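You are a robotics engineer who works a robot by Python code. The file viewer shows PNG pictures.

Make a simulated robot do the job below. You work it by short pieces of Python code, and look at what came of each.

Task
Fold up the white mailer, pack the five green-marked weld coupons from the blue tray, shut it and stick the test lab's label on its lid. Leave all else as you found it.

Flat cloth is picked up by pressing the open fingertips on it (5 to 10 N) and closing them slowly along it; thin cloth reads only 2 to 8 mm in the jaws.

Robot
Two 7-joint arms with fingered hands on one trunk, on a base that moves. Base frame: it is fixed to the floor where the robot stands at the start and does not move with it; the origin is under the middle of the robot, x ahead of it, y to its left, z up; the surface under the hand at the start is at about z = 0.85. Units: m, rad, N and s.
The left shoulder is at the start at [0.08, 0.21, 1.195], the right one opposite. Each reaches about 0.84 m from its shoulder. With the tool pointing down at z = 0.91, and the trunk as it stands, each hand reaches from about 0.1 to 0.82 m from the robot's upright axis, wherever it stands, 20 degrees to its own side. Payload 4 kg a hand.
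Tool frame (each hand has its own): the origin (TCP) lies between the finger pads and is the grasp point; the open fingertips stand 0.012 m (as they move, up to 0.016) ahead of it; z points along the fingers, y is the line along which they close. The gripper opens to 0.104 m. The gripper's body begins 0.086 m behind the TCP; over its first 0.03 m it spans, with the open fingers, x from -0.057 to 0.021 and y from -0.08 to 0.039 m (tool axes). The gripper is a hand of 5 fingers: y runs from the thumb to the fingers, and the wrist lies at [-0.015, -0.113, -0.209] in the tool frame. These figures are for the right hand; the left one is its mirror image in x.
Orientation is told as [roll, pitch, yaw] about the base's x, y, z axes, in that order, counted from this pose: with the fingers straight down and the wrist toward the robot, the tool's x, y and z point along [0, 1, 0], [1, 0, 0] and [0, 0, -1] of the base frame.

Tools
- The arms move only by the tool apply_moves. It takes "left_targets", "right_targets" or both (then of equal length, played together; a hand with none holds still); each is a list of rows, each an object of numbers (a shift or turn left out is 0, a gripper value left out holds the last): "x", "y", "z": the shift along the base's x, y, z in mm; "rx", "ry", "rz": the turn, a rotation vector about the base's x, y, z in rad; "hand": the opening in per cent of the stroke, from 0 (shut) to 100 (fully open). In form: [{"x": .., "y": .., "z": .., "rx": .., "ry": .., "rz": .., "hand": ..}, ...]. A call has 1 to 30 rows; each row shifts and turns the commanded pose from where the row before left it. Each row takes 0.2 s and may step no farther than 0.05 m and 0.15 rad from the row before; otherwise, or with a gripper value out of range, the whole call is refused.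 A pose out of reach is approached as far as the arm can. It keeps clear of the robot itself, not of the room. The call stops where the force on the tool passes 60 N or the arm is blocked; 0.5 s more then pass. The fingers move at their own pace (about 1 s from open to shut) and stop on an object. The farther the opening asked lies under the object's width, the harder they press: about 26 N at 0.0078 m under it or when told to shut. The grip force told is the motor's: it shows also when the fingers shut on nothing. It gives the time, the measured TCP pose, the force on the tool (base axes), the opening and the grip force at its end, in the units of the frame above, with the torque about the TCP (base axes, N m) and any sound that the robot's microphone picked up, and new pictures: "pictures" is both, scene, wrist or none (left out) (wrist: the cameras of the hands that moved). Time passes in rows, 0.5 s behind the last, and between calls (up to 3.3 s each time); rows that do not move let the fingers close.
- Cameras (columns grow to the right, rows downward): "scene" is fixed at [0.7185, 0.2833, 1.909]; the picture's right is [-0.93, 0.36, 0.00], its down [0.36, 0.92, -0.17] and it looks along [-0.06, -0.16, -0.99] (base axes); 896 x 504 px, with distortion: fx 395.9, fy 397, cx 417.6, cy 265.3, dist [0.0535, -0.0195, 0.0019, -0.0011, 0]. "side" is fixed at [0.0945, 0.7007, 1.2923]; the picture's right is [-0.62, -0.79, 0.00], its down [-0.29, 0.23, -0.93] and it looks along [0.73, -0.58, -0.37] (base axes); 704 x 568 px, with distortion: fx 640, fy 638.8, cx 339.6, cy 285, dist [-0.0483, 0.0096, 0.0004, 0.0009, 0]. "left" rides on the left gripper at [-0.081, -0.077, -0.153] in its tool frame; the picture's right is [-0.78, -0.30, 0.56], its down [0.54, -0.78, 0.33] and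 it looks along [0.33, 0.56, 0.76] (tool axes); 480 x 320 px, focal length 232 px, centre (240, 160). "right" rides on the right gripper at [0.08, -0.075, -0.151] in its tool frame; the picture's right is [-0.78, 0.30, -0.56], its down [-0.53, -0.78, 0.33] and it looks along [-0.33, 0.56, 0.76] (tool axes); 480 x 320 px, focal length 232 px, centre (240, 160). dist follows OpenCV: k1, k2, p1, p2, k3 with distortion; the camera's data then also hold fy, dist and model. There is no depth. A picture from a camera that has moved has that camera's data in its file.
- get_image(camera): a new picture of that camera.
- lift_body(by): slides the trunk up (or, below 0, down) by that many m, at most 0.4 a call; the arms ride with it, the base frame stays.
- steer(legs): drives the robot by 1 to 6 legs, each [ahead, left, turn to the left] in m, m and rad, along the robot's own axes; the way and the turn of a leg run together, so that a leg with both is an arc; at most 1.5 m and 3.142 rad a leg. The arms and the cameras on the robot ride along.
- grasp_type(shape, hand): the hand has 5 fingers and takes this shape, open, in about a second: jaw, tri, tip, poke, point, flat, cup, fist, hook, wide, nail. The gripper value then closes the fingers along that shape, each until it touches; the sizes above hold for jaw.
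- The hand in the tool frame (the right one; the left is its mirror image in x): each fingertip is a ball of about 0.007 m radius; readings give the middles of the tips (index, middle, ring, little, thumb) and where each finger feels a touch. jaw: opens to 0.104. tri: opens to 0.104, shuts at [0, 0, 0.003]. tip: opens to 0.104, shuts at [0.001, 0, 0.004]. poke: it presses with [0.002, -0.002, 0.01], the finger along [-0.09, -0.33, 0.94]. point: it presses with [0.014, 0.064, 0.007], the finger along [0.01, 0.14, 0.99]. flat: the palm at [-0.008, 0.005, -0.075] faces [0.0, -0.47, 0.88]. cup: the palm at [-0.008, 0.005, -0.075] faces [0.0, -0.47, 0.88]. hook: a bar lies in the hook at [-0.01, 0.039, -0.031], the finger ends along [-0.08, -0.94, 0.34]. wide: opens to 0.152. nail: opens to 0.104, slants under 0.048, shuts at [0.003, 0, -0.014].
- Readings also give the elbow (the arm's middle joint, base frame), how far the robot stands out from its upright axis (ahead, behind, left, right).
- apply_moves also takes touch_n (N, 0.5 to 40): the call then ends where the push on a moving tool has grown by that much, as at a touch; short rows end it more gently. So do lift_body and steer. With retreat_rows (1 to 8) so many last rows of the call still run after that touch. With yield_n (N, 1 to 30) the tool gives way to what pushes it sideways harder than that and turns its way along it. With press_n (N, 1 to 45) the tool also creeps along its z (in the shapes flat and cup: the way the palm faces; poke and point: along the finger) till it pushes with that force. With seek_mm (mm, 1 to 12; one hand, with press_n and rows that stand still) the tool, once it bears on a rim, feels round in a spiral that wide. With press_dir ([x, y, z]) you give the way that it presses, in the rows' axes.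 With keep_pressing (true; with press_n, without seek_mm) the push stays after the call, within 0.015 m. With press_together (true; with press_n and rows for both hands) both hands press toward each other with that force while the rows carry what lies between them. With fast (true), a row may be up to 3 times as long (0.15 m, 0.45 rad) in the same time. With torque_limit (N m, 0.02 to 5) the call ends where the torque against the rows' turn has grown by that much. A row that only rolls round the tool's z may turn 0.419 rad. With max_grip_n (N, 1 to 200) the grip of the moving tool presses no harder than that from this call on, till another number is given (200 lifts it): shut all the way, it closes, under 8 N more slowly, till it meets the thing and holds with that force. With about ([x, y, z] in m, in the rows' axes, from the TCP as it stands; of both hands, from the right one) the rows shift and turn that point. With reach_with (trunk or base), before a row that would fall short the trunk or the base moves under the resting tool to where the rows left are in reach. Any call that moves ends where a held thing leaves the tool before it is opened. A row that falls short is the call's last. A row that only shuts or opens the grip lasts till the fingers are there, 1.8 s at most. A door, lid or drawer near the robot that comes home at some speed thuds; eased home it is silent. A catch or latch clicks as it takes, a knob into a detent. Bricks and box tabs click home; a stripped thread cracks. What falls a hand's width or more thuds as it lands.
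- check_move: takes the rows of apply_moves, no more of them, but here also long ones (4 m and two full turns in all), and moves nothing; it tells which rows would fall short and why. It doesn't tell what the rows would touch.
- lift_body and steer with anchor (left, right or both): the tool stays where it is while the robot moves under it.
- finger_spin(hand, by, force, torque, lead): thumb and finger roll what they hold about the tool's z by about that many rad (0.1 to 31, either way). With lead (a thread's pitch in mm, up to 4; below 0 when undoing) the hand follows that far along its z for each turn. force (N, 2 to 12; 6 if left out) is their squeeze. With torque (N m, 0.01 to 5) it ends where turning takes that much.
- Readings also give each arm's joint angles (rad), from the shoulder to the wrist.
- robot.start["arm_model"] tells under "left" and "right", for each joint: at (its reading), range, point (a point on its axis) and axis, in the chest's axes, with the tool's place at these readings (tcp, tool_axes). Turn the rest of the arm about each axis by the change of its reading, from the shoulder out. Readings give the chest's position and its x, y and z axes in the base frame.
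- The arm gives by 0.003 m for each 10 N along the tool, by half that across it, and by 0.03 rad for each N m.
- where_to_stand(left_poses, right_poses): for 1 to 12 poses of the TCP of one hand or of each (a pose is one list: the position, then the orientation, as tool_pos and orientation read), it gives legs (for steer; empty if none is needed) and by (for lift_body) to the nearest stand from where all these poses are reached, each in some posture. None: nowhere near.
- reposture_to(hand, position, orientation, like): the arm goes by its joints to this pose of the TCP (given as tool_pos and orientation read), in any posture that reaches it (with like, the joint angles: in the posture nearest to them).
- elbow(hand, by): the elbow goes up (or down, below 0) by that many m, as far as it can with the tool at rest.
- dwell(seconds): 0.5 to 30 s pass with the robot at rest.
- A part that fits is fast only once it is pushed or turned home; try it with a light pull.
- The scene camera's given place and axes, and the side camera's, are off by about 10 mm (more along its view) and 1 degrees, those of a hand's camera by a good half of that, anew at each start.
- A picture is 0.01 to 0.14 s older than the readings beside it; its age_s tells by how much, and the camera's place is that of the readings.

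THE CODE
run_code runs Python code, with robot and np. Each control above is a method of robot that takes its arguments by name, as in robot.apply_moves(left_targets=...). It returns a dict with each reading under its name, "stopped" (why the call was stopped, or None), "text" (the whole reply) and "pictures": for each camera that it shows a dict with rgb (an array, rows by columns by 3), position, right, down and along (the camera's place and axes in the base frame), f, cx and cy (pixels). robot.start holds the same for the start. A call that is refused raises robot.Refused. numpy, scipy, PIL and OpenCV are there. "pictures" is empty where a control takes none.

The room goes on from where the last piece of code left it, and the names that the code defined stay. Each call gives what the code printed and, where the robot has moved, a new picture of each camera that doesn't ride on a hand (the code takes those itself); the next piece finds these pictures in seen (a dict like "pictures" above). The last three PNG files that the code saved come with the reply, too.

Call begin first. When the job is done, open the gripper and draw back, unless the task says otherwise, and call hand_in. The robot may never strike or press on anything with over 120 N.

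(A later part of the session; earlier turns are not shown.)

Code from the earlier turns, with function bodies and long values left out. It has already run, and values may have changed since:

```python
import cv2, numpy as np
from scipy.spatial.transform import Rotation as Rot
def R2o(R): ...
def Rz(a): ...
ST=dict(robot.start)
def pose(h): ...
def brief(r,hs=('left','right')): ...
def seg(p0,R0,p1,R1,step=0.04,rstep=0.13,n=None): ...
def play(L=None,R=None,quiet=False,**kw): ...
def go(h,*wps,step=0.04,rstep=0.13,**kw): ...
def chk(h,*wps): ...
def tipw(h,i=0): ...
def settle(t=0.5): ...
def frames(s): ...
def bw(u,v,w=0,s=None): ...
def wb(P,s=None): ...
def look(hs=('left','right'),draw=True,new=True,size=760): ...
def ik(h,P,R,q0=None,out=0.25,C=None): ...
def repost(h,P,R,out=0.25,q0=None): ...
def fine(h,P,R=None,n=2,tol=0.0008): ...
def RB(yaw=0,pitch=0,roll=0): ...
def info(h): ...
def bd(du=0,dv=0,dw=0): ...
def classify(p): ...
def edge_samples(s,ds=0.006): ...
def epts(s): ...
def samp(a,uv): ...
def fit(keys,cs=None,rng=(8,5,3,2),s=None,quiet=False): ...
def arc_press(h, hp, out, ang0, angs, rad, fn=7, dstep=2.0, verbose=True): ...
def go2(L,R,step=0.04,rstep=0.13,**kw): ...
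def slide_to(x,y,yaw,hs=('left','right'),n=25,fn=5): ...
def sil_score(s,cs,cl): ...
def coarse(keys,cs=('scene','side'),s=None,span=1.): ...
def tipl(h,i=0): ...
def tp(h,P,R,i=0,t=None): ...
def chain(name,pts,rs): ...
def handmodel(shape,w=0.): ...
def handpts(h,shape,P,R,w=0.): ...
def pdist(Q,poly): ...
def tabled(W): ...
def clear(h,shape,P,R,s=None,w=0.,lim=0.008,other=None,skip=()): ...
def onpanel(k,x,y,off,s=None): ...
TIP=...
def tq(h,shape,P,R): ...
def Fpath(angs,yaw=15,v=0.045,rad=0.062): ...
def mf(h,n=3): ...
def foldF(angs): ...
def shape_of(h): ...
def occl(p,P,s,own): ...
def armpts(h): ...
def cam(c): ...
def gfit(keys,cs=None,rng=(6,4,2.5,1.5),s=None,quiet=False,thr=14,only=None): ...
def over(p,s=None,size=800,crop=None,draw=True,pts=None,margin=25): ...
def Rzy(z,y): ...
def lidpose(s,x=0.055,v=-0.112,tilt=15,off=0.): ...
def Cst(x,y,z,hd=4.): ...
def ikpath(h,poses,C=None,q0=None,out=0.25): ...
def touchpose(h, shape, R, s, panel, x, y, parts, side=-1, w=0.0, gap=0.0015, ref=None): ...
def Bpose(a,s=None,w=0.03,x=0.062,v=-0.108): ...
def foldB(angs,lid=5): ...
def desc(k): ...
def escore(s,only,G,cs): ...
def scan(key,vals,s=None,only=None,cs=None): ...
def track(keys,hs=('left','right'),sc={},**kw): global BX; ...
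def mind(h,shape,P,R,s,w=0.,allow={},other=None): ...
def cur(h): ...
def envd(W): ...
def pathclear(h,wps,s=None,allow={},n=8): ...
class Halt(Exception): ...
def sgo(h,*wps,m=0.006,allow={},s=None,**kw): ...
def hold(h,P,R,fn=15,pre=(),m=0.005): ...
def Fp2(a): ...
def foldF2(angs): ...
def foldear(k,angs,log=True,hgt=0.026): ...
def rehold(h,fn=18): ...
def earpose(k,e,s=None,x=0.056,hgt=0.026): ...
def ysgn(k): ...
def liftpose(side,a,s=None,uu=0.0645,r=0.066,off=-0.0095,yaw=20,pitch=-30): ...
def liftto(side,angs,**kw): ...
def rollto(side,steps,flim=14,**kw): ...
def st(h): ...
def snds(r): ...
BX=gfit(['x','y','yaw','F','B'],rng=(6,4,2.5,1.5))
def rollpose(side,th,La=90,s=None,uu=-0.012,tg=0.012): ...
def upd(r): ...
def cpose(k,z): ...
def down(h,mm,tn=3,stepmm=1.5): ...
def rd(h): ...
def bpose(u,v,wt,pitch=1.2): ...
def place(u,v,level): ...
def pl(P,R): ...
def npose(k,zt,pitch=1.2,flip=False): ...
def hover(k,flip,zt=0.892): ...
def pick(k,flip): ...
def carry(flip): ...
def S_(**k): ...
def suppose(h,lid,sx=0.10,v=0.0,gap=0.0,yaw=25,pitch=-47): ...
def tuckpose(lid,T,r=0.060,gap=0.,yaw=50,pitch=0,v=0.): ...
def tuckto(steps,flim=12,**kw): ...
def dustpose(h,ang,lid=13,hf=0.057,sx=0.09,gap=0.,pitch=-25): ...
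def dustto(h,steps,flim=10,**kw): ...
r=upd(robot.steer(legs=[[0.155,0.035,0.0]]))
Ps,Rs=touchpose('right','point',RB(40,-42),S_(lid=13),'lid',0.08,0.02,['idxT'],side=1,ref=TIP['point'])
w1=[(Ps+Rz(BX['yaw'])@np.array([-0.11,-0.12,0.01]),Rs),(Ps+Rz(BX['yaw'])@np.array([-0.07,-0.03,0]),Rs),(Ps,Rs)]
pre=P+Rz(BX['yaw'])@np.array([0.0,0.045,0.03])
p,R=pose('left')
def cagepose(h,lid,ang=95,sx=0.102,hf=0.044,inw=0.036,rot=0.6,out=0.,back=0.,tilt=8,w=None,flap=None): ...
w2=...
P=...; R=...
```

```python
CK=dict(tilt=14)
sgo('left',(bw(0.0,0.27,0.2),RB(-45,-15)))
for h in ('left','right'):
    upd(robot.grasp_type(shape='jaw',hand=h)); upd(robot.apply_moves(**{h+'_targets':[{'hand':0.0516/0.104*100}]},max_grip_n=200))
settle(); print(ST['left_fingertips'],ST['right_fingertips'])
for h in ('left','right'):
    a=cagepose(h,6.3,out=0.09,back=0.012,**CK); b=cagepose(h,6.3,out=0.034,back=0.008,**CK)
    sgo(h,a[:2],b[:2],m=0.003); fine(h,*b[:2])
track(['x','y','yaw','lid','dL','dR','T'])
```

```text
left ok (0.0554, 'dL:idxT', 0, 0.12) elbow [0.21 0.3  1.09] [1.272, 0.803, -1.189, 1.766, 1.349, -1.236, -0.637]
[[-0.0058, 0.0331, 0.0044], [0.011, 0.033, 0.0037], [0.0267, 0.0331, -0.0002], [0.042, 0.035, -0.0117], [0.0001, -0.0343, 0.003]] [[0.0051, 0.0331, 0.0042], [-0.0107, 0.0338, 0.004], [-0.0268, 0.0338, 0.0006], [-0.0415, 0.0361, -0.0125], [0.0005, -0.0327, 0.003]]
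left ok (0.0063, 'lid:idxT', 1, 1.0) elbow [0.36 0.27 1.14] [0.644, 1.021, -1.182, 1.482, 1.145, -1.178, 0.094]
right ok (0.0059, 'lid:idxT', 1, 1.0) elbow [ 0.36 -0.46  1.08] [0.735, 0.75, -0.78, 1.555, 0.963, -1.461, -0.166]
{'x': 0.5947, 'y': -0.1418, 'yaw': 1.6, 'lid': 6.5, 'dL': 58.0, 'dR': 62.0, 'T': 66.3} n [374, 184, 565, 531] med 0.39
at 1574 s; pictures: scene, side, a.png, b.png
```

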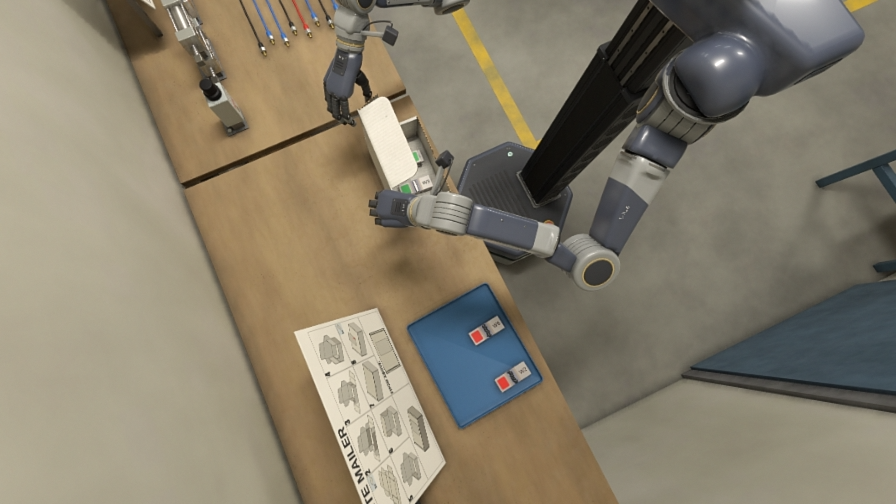

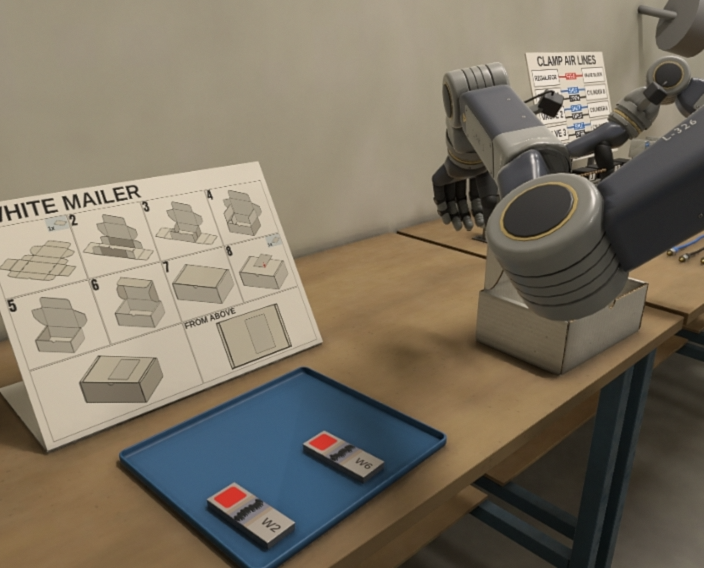

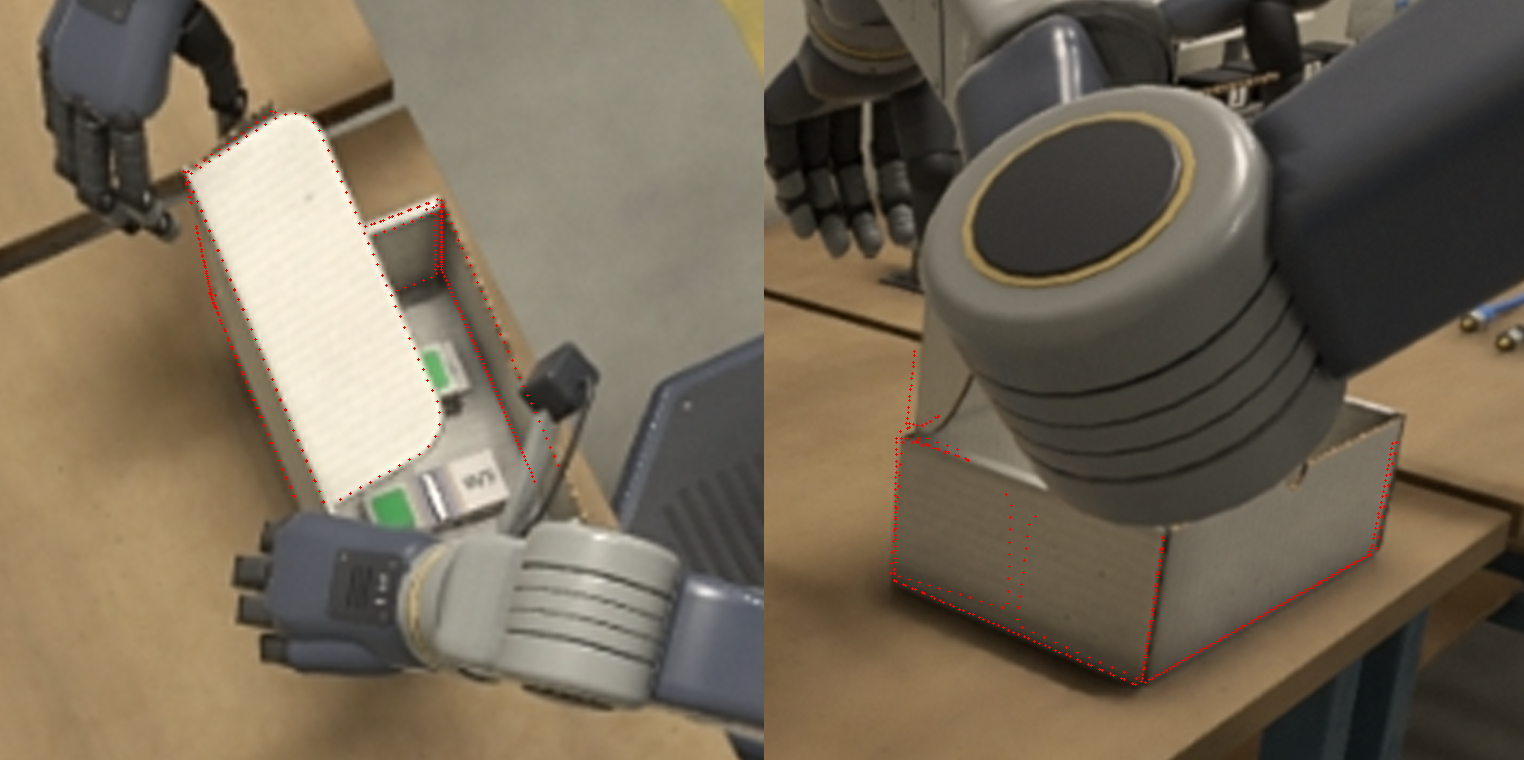

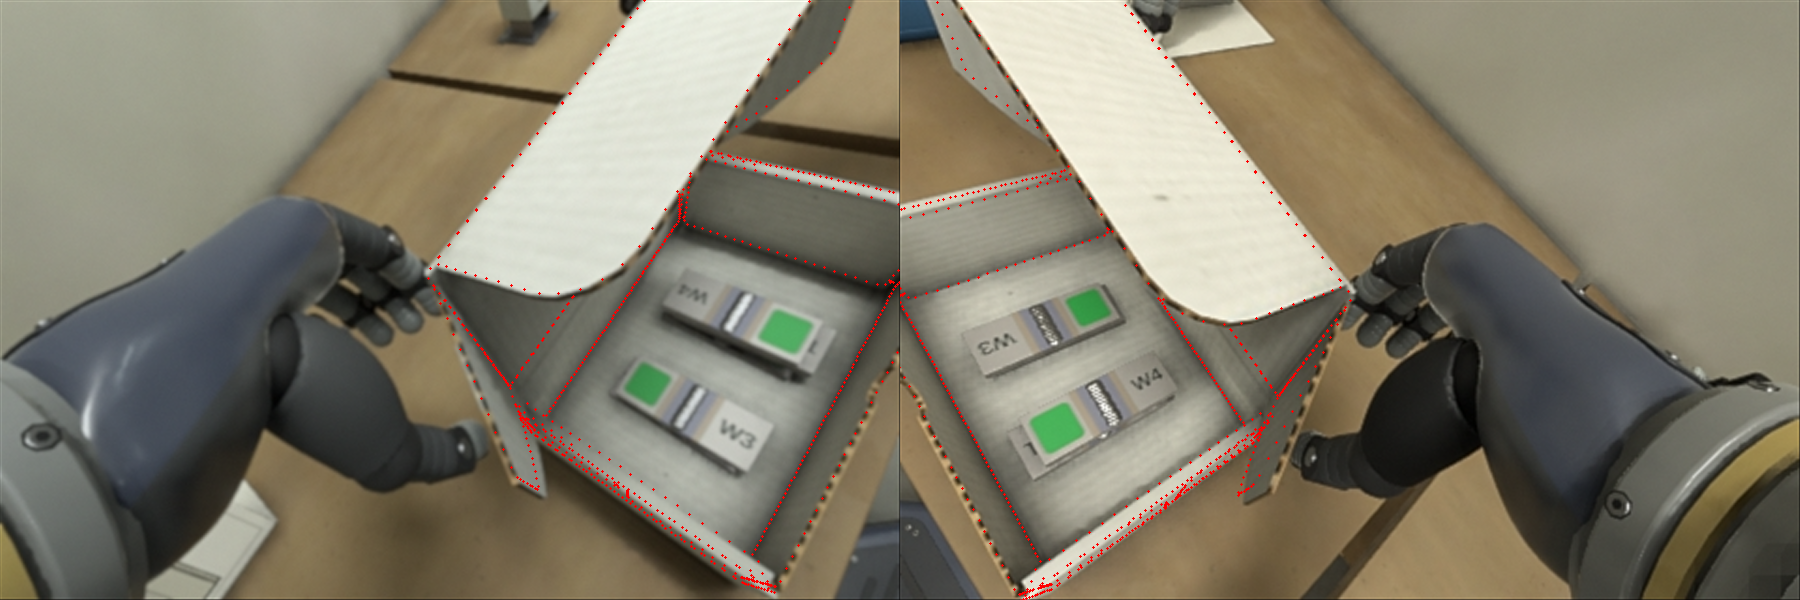

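```python
BX.update(x=0.5936,y=-0.141,yaw=1.4,dL=60,dR=60)
OUT={'left':0.,'right':0.}
def cageto(lid,out=0.,back=0.,ang=95,step=0.005):
    tg={h:cagepose(h,lid,ang=ang,out=out+OUT[h],back=back,**CK)[:2] for h in ('left','right')}
    n=max(len(seg(*pose(h),*tg[h],step,0.04)) for h in tg)
    rows={h:[{k:float(v) for k,v in q.items()} for q in seg(*pose(h),*tg[h],n=n)] for h in tg}
    r=play(L=rows['left'],R=rows['right'],quiet=True); r2=settle(); Q=Rz(BX['yaw']).T; big=False
    for h in tg:
        F=Q@np.array(r2[h+'_mean force']); t=r2.get(h+'_touch'); big|=np.linalg.norm(F)>9
        print(lid,h[0],np.round(F,1),''.join('-' if x is None else 'T' for x in t) if t else None,'thumb',np.round(wb(tipw(h,4)),4),end=' | ')
    print()
    if r['stopped'] or big: raise Halt()
cageto(6.5,out=0.02,back=0.006); cageto(7,out=0.008,back=0.003); cageto(12)
track(['x','y','yaw','lid','dL','dR','T'],sc={'lid':(6,20),'dL':(80,105),'dR':(80,105)},lid=12,dL=93,dR=93)
```

```text
6.5 l [0.  0.5 0.1] ----T thumb [0.0408 0.1321 0.1831] | 6.5 r [ 0.3 -0.8 -0.8] ----T thumb [ 0.0418 -0.1308  0.1841] | 
7 l [0.4 1.6 1.4] ----T thumb [0.0355 0.1177 0.1819] | 7 r [-0.2 -2.2 -0.7] ----T thumb [ 0.0366 -0.1169  0.1819] | 
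12 l [ 0.3  2.3 -0.3] ----T thumb [0.0235 0.1105 0.179 ] | 12 r [ 0.8 -2.5  0.2] ----T thumb [ 0.0238 -0.1088  0.1768] | 
{'x': 0.5927, 'y': -0.1414, 'yaw': 1.0, 'lid': 12.4, 'dL': 97.4, 'dR': 96.4, 'T': 67.1} n [332, 224, 462, 400] med 0.42
at 1578 s; pictures: scene, side, a.png, b.png
```

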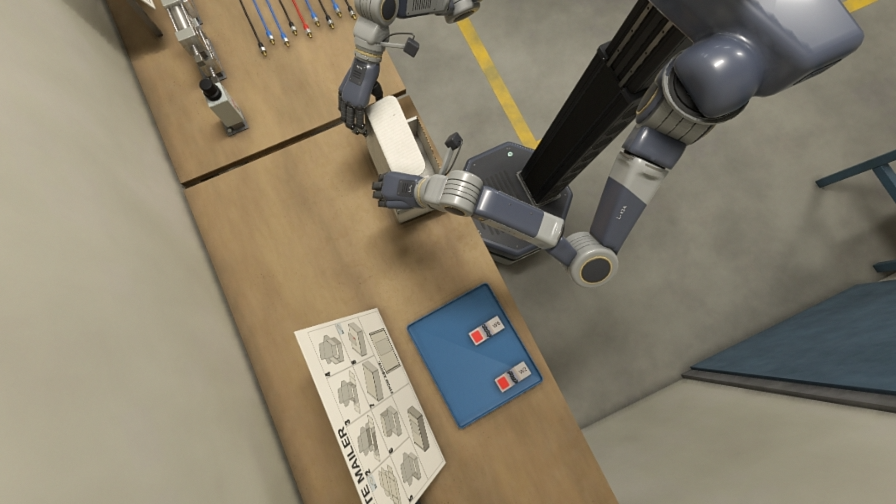

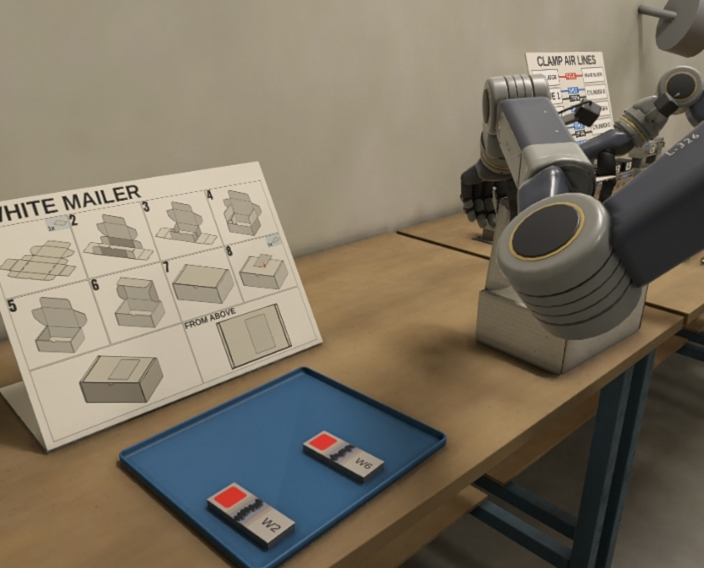

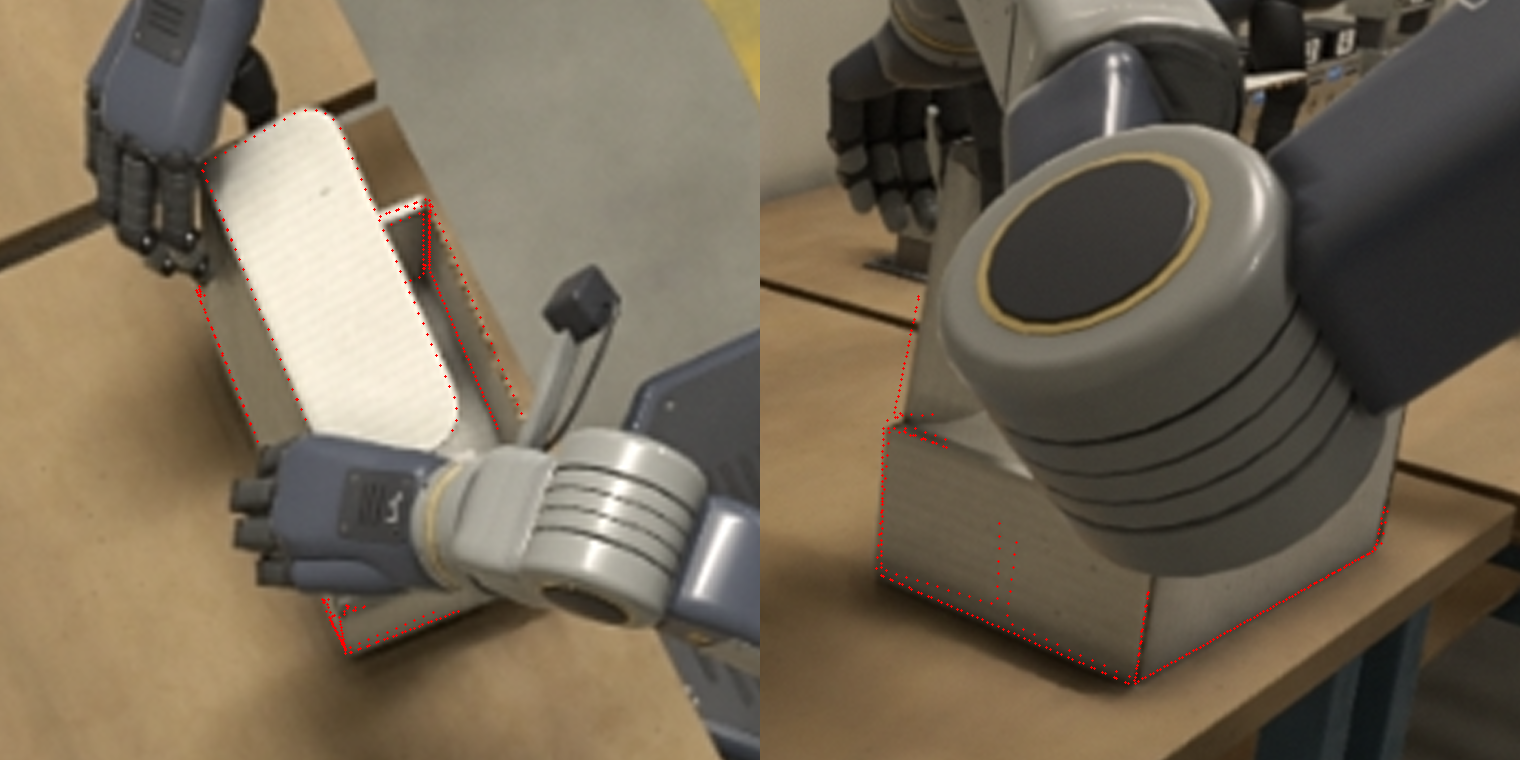

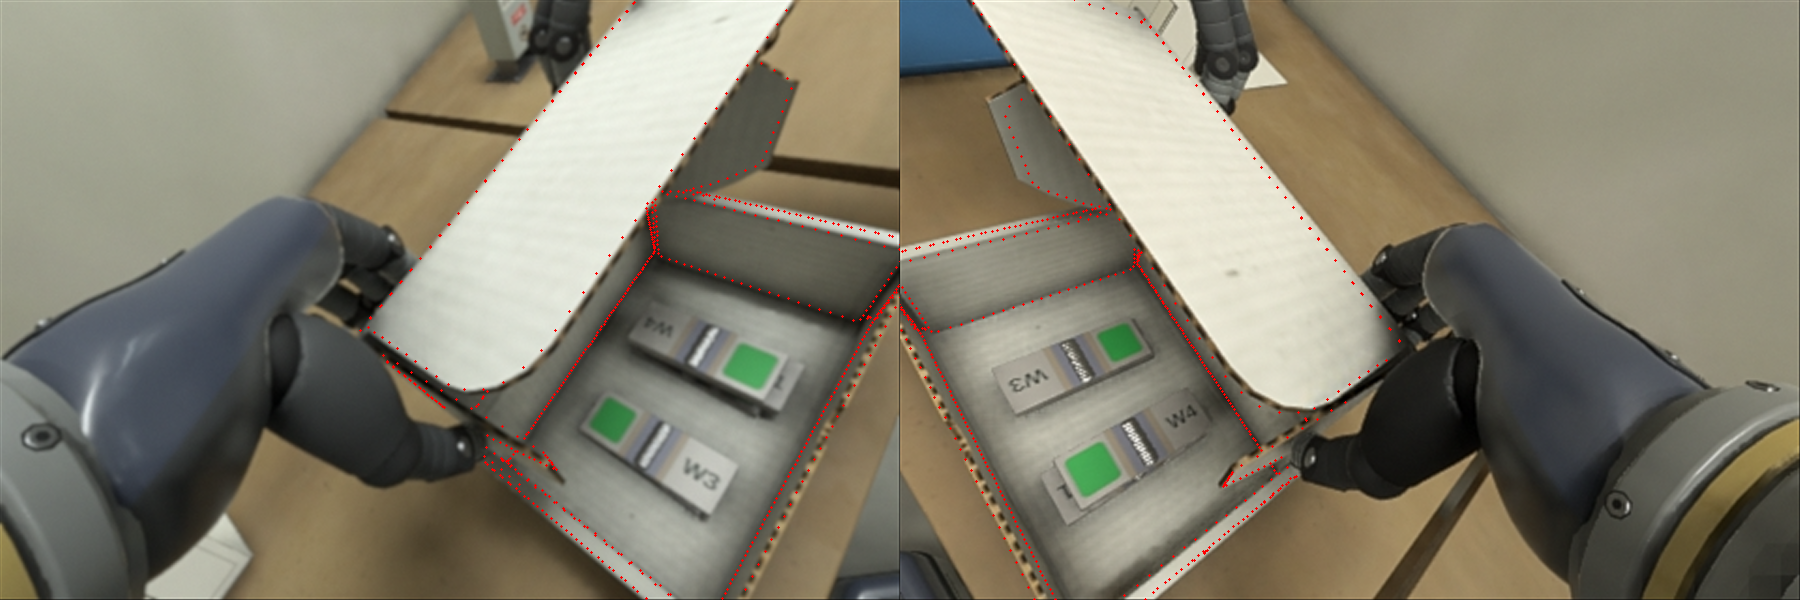

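```python
BX.update(x=0.5935,y=-0.141,yaw=1.3)
for l in (19,26,32,38,44,50): cageto(l,out=0.0005)
track(['x','y','yaw','lid','dL','dR','T','B'],sc={'lid':(40,58)},lid=50,dL=95,dR=95)
```

```text
19 l [0.6 1.4 0.4] ----T thumb [0.0153 0.1078 0.1707] | 19 r [ 0.3 -1.6  0.7] ----T thumb [ 0.0139 -0.1094  0.1711] | 
26 l [-0.1  0.8  0.5] T---T thumb [0.0041 0.1124 0.1616] | 26 r [ 0.6 -1.   1. ] T---T thumb [ 0.0041 -0.1107  0.1618] | 
32 l [ 0.7  1.2 -0.1] T---T thumb [-0.0059  0.1094  0.1526] | 32 r [ 1.9 -1.1  1.6] T---T thumb [-0.0048 -0.1097  0.1542] | 
38 l [-0.4  1.1  0.4] ----T thumb [-0.0111  0.1115  0.1439] | 38 r [ 1.6 -1.3  1.2] T---T thumb [-0.0124 -0.1108  0.1431] | 
44 l [0.1 1.8 0.1] T---T thumb [-0.0163  0.1087  0.1349] | 44 r [-0.1 -1.7  2.1] T---T thumb [-0.0174 -0.1108  0.1345] | 
50 l [-0.5  1.  -0.1] ----T thumb [-0.0221  0.1108  0.1233] | 50 r [ 0.8 -1.6  2.2] T---T thumb [-0.0217 -0.1098  0.1233] | 
{'x': 0.5945, 'y': -0.1412, 'yaw': 1.6, 'lid': 38.4, 'dL': 93.9, 'dR': 94.0, 'T': 67.8, 'B': 91.5} n [447, 273, 376, 362] med 0.34
at 1589 s; pictures: scene, side, a.png, b.png
```

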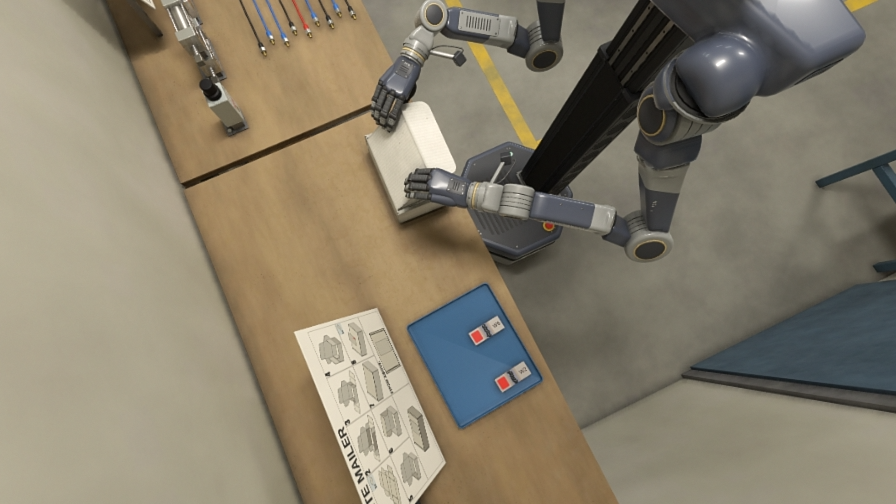

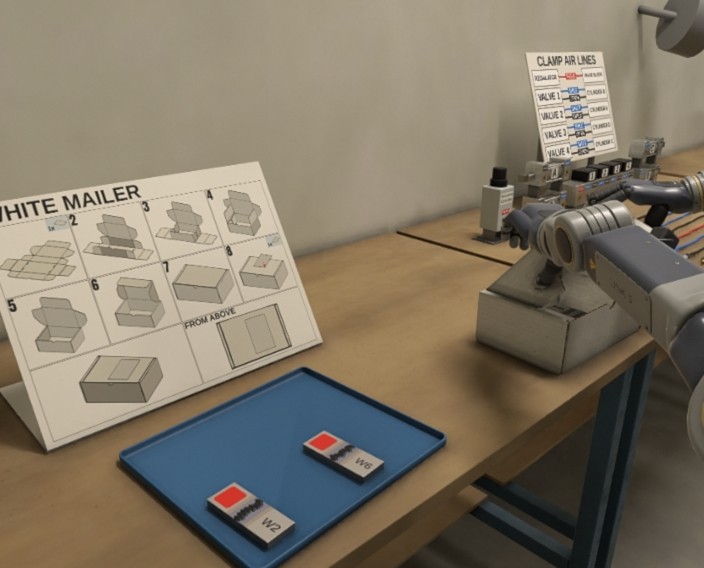

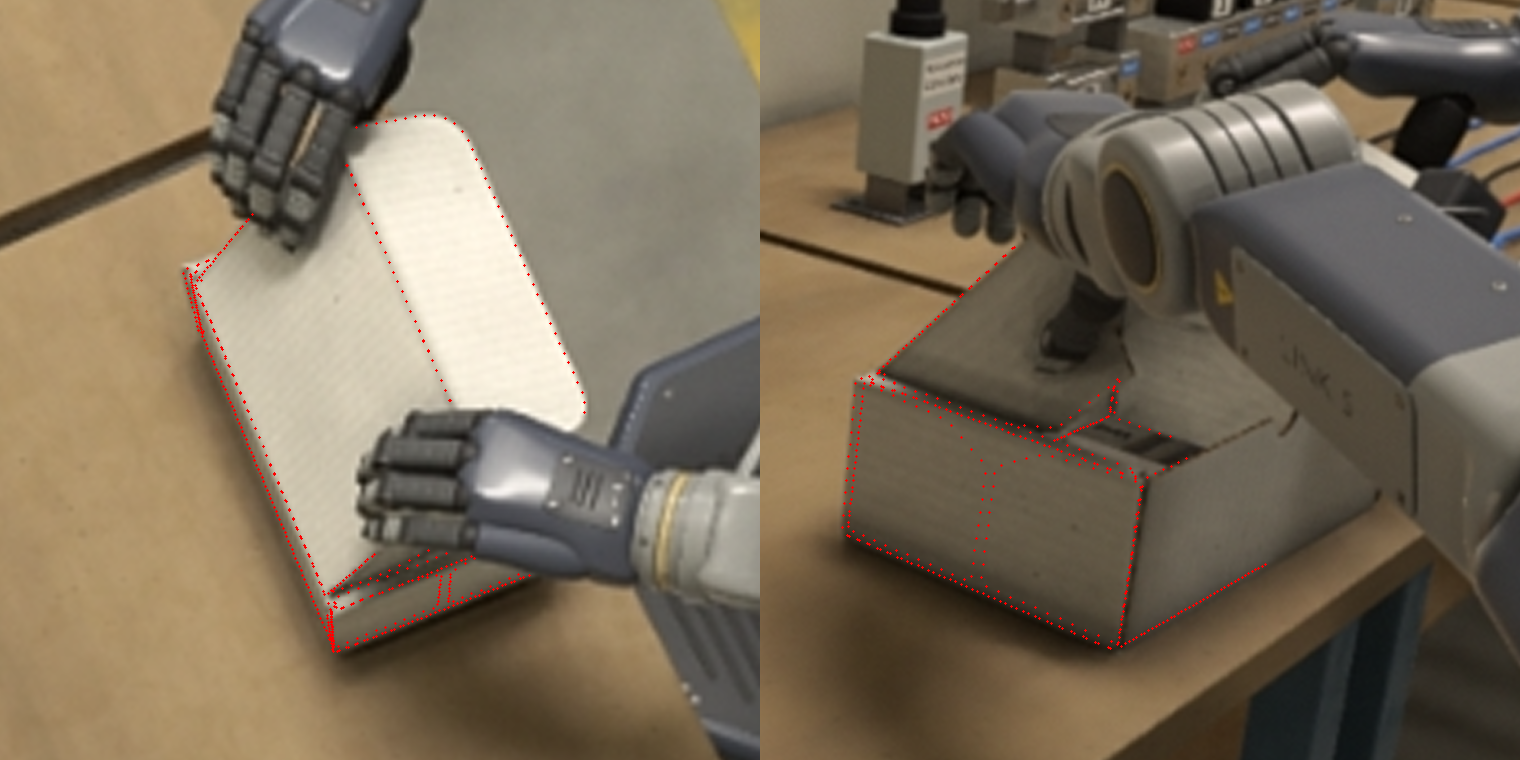

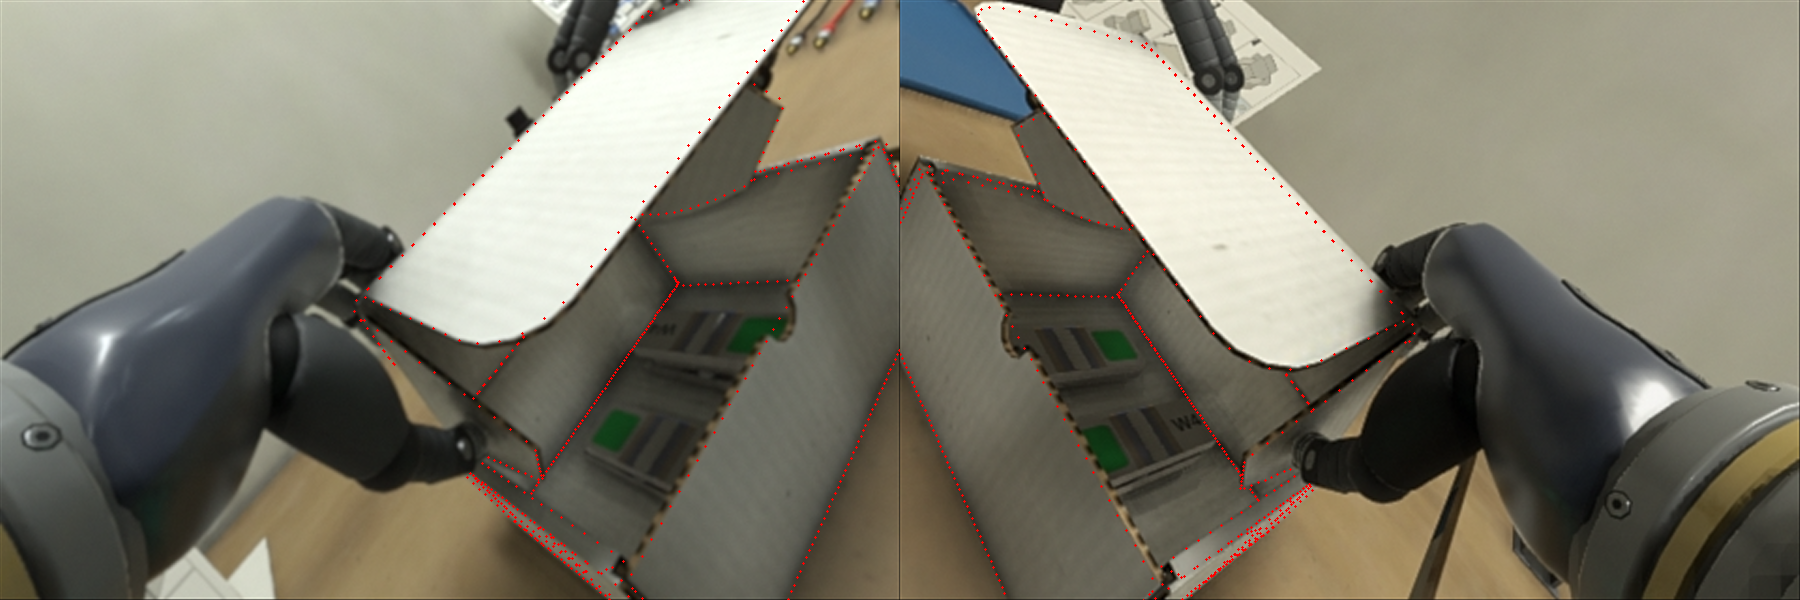

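```python
BX.update(x=0.594,y=-0.141,yaw=1.4,B=91)
for l in (44,50,56): cageto(l,out=0.001,ang=94)
track(['lid','dL','dR','T','B'],sc={'lid':(46,62)},lid=54)
cageto(55,out=0.016,ang=94)
for l in (50,44,38): cageto(l,out=0.016,back=0.0,ang=94)
track(['x','y','yaw','lid','dL','dR','T','B'],sc={'lid':(32,58)},dL=90,dR=90)
```

```text
44 l [-0.4  1.5  0.2] ----T thumb [-0.029   0.1122  0.1228] | 44 r [ 3.3 -0.7  0.2] T---T thumb [-0.0304 -0.1115  0.1221] | 
50 l [ 0.9  0.9 -0.2] ----T thumb [-0.0338  0.1124  0.1118] | 50 r [ 2.8 -1.2  0.6] T---T thumb [-0.0352 -0.1107  0.112 ] | 
56 l [-0.3  1.3  0.2] T---T thumb [-0.0375  0.1081  0.1022] | 56 r [ 0.6 -1.1  1.2] T---T thumb [-0.0363 -0.1127  0.101 ] | 
{'lid': 53.2, 'dL': 100.6, 'dR': 93.4, 'T': 68.5, 'B': 91.9} n [490, 286, 410, 413] med 0.49
55 l [ 0.1 -0.2  0.9] T---- thumb [-0.0373  0.1285  0.1007] | 55 r [1.1 0.8 0.8] T---- thumb [-0.0377 -0.1258  0.1025] | 
50 l [ 0.1 -0.2  0.1] None thumb [-0.0346  0.1261  0.1106] | 50 r [ 0.1 -0.3  0.7] None thumb [-0.0343 -0.1261  0.1095] | 
44 l [ 0.1  0.3 -0.4] None thumb [-0.0309  0.1276  0.1215] | 44 r [ 0.1 -0.   0.1] None thumb [-0.032  -0.1253  0.1218] | 
38 l [-0.  -0.1  0.1] None thumb [-0.0288  0.1255  0.1327] | 38 r [-0.2  0.  -0.1] None thumb [-0.027  -0.1255  0.131 ] | 
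{'x': 0.593, 'y': -0.1414, 'yaw': 1.3, 'lid': 46.8, 'dL': 91.5, 'dR': 87.6, 'T': 68.2, 'B': 91.0} n [455, 308, 451, 443] med 0.37
at 1601 s; pictures: scene, side, a.png, b.png
```

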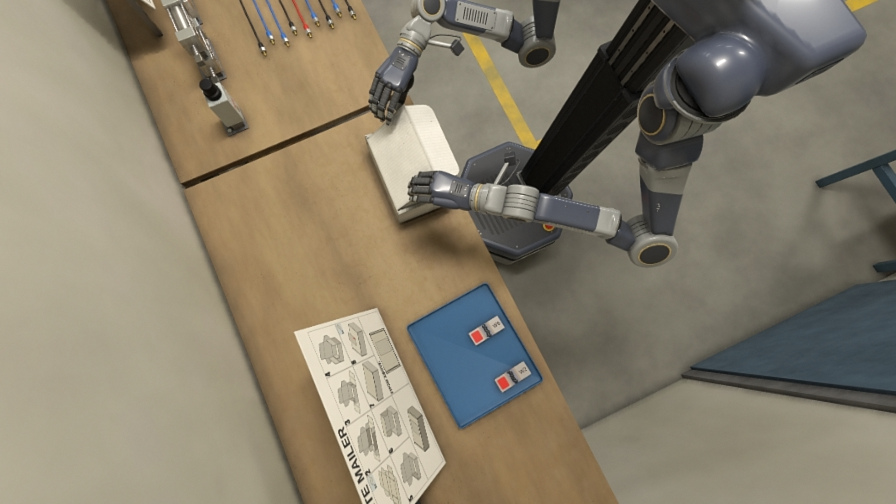

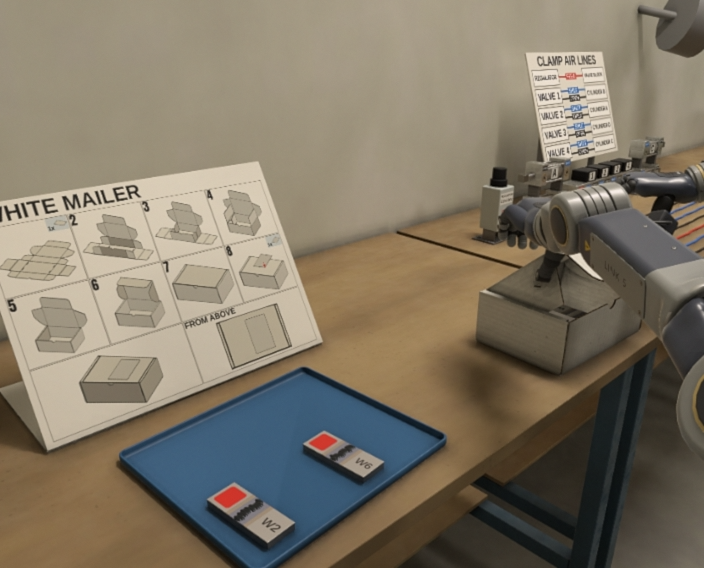

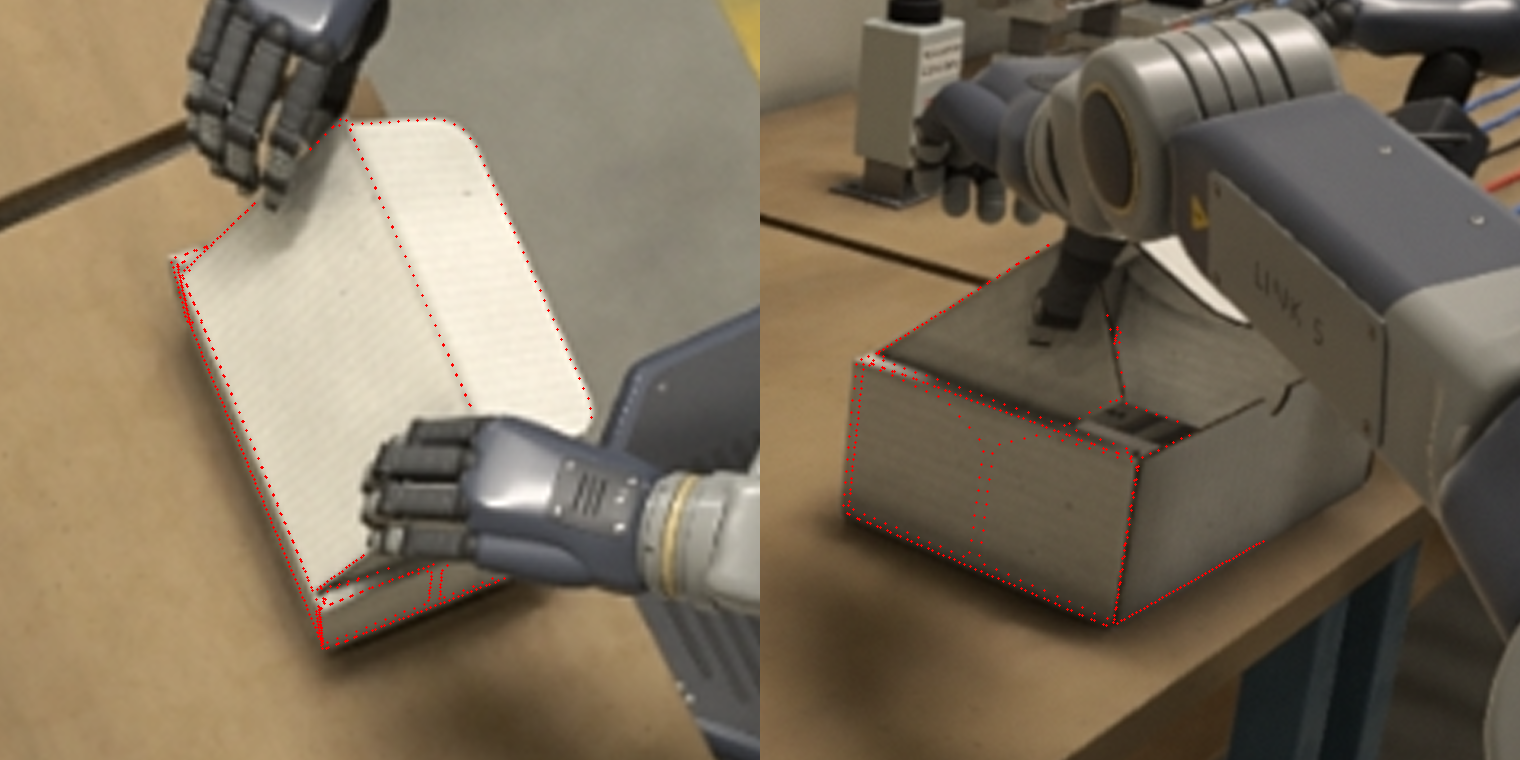

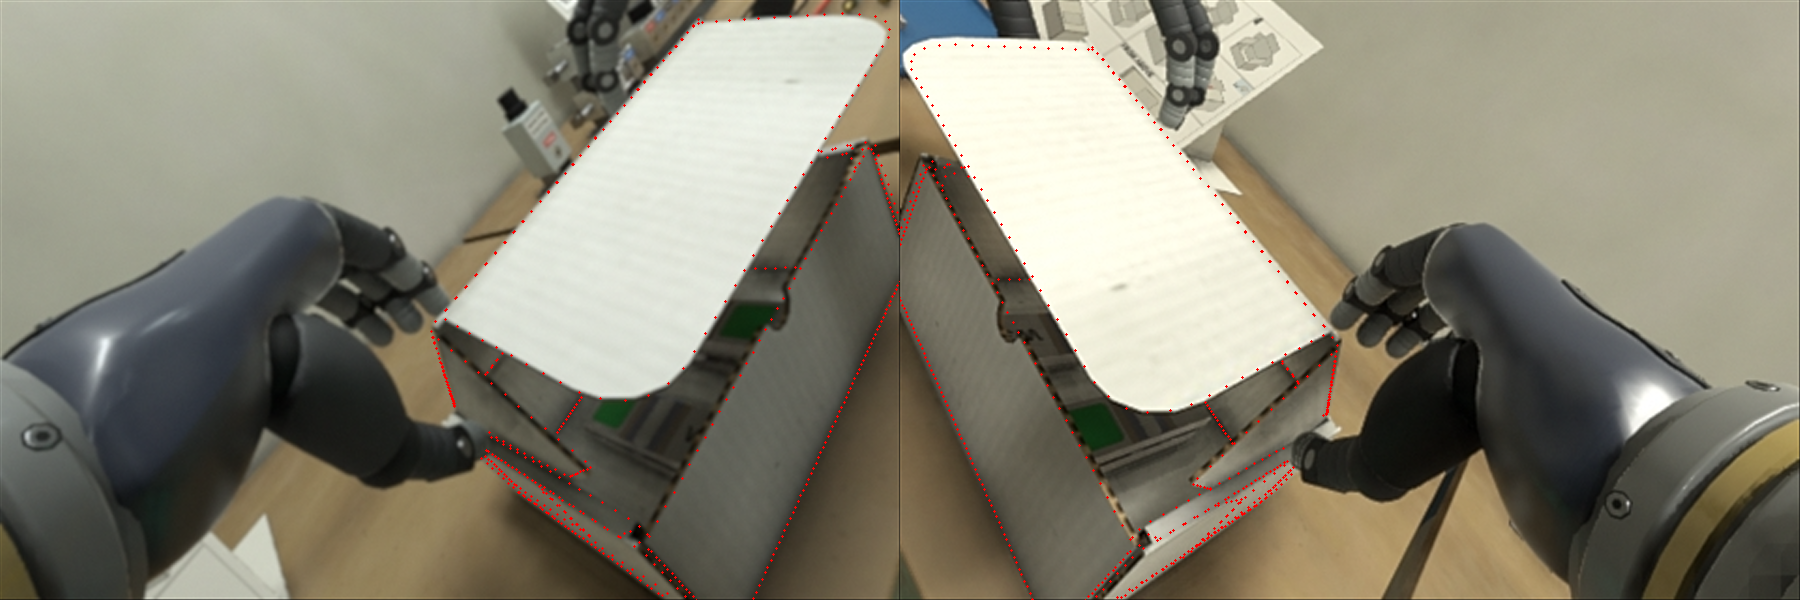

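```python
BX.update(x=0.5935,y=-0.1412,yaw=1.35,dL=90,dR=90)
for h,sg in (('left',1),('right',-1)):
    p,R=pose(h); sgo(h,(p+[0,sg*0.07,0.02],R),(bw(-0.01,sg*0.27,0.2),RB(-sg*50,-20)),m=0.003)
    upd(robot.grasp_type(shape='point',hand=h))
r=upd(robot.steer(legs=[[-0.07,-0.025,0.0]])); r=upd(robot.lift_body(by=-0.05)); print([l for l in r['text'].split('\n') if l.startswith(('robot x','chest p'))])
def tk(al,T,hf=0.05,gap=0.,v=-0.012):
    s=S_(lid=al+90-BX['B'],T=T); return tq('right','point',onpanel('T',hf,v,-0.0085-gap,s),RB(40,-40)),s
def lp(al,T,sx=0.112,gap=0.,v=0.02):
    s=S_(lid=al+90-BX['B'],T=T); return tq('left','point',onpanel('lid',sx,v,-0.0085-gap,s),RB(-60,-5)),s
for al,T in ((48,68),(52,82),(54,95),(55,108),(60,107),(66,102)):
    (P,R),s=tk(al,T); (P2,R2),_=lp(al,T)
    print(al,T,'tip',np.round(wb(onpanel('T',0.076,0,0,s)),4),'R:',clear('right','point',P,R,s,lim=0.015,other=('left','point',P2,R2,0.)),'| L:',clear('left','point',P2,R2,s,lim=0.012))
print(chk('right',*[tk(a,T)[0] for a,T in ((48,68),(54,95),(66,102))]).split('\n')[0][:250]); print(chk('left',*[lp(a,90)[0] for a in (48,66,92)]).split('\n')[0][:250])
```

```text
left ok (0.0126, 'lid:idxT', 0, 0.12) elbow [0.18 0.36 1.19] [1.424, 1.182, -1.607, 1.754, 1.871, -0.82, -0.857]
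right ok (0.0118, 'lid:idxT', 0, 0.12) elbow [ 0.26 -0.47  1.04] [1.225, 0.557, -0.627, 1.67, 1.321, -1.66, -0.984]
['robot x, y, heading: [0.048, -0.156, 0.071]', 'chest position: [0.0503, -0.1568, 1.2544]']
48 68 tip [-0.1025 -0.      0.146 ] R: T:idxT+1,mid+4,ring+5 | L: lid:thumb-1,thumbT+0,idxT+0 T:thumb-1,thumbT+0
52 82 tip [-0.0953  0.      0.1188] R: T:idxT+0,ring+11,mid+11 | L: lid:idxT+1,thumb+1,thumbT+2 T:thumb+1,thumbT+2
54 95 tip [-0.0828 -0.      0.1025] R: T:idxT+1,idx+14,ring+14 | L: lid:idxT+0,thumb+2,thumbT+3 T:thumb+2,thumbT+3
55 108 tip [-0.0673 -0.      0.0929] R: T:idxT+1,idx+13 | L: lid:idxT+0,thumb+3,thumbT+4 T:thumb+3,thumbT+4
60 107 tip [-0.0689 -0.      0.0809] R: T:idxT+1,idx+12 | L: lid:idxT+0,thumb+6,thumbT+7 T:thumb+6,thumbT+7
66 102 tip [-0.0745  0.      0.0672] R: F:idxT+4,ring+14,mid+15 T:idxT+1,idx+12 | L: lid:idxT+0,thumb+9,thumbT+10 T:thumb+9,thumbT+10
every row is in reach
every row is in reach
at 1610 s; pictures: scene, side
```

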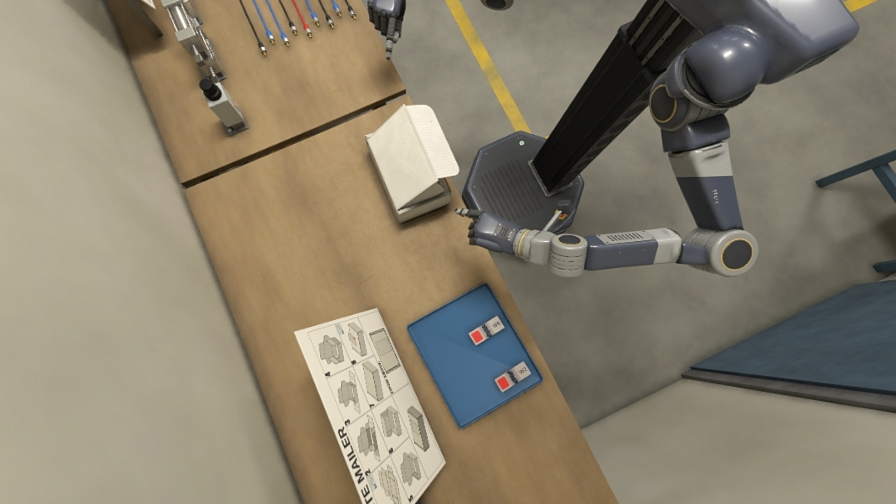

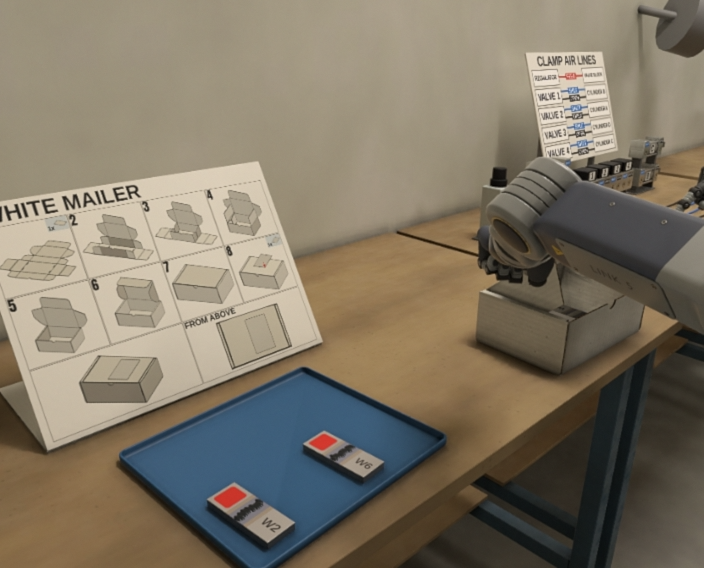

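```python
def tk(al,T,hf=0.05,gap=0.,v=-0.012):
    s=S_(lid=al+90-BX['B'],T=T); return tq('right','point',onpanel('T',hf,v,-0.0085-gap,s),RB(40,np.interp(T,[68,95],[-28,-40]))),s
def lp(al,T,sx=0.116,gap=0.,v=0.025):
    s=S_(lid=al+90-BX['B'],T=T); return tq('left','point',onpanel('lid',sx,v,-0.0085-gap,s),RB(-72,6)),s
(P,R),s=tk(47.8,68,gap=0.015)
sgo('right',(P+[-0.02,-0.08,0.05],R),(P+[-0.01,0,0.03],R),(P,R)); fine('right',P,R,n=1)
def tkto(steps,**kw):
    for al,T in steps:
        (P,R),s=tk(al,T,**kw); r=go('right',(P,R),step=0.005,rstep=0.05,quiet=True); r2=settle()
        F=Rz(BX['yaw']).T@np.array(r2['right_mean force']); print(al,T,np.round(F,1),r2.get('right_touch') is not None,np.round(wb(tipw('right',0)),4))
        if r['stopped'] or np.linalg.norm(F)>9: raise Halt()
tkto([(48,70),(50,78),(52,86),(53,94),(53.5,100)])
(P2,R2),s=lp(50,100,gap=0.012)
BX.update(lid=53+90-BX['B'],T=100)
sgo('left',(P2+[0,0.08,0.05],R2),(P2+[0,0,0.02],R2),(P2,R2))
track(['x','y','yaw','lid','T'],sc={'lid':(44,62),'T':(85,110)}); print('alpha',BX['B']+BX['lid']-90,'tip',np.round(wb(onpanel('T',0.076,0,0)),4))
```

```text
right ok (0.0153, 'T:idxT', 2, 1.0) elbow [ 0.09 -0.31  0.96] [1.005, -0.209, -0.918, 2.243, 0.597, -1.265, -0.742]
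48 70 [-0.3 -0.3  0.4] True [-0.0849 -0.0124  0.1621]
50 78 [-0.9 -0.6  0.8] True [-0.0819 -0.0116  0.1523]
52 86 [-1.6  1.1  1.8] True [-0.0797 -0.0115  0.1405]
53 94 [-2.4  0.9  1.6] True [-0.0763 -0.0118  0.1322]
53.5 100 [-2.2  0.6  2.3] True [-0.0738 -0.0135  0.1245]
left ok (0.018, 'lid:idxT', 2, 1.0) elbow [0.35 0.25 1.25] [0.532, 1.555, -1.569, 1.306, 1.854, -1.108, -0.604]
{'x': 0.5922, 'y': -0.1416, 'yaw': 1.0, 'lid': 53.1, 'T': 103.0} n [475, 542, 515, 220] med 0.39
alpha 54.06703439914611 tip [-0.0733 -0.      0.0975]
at 1625 s; pictures: scene, side, a.png, b.png
```

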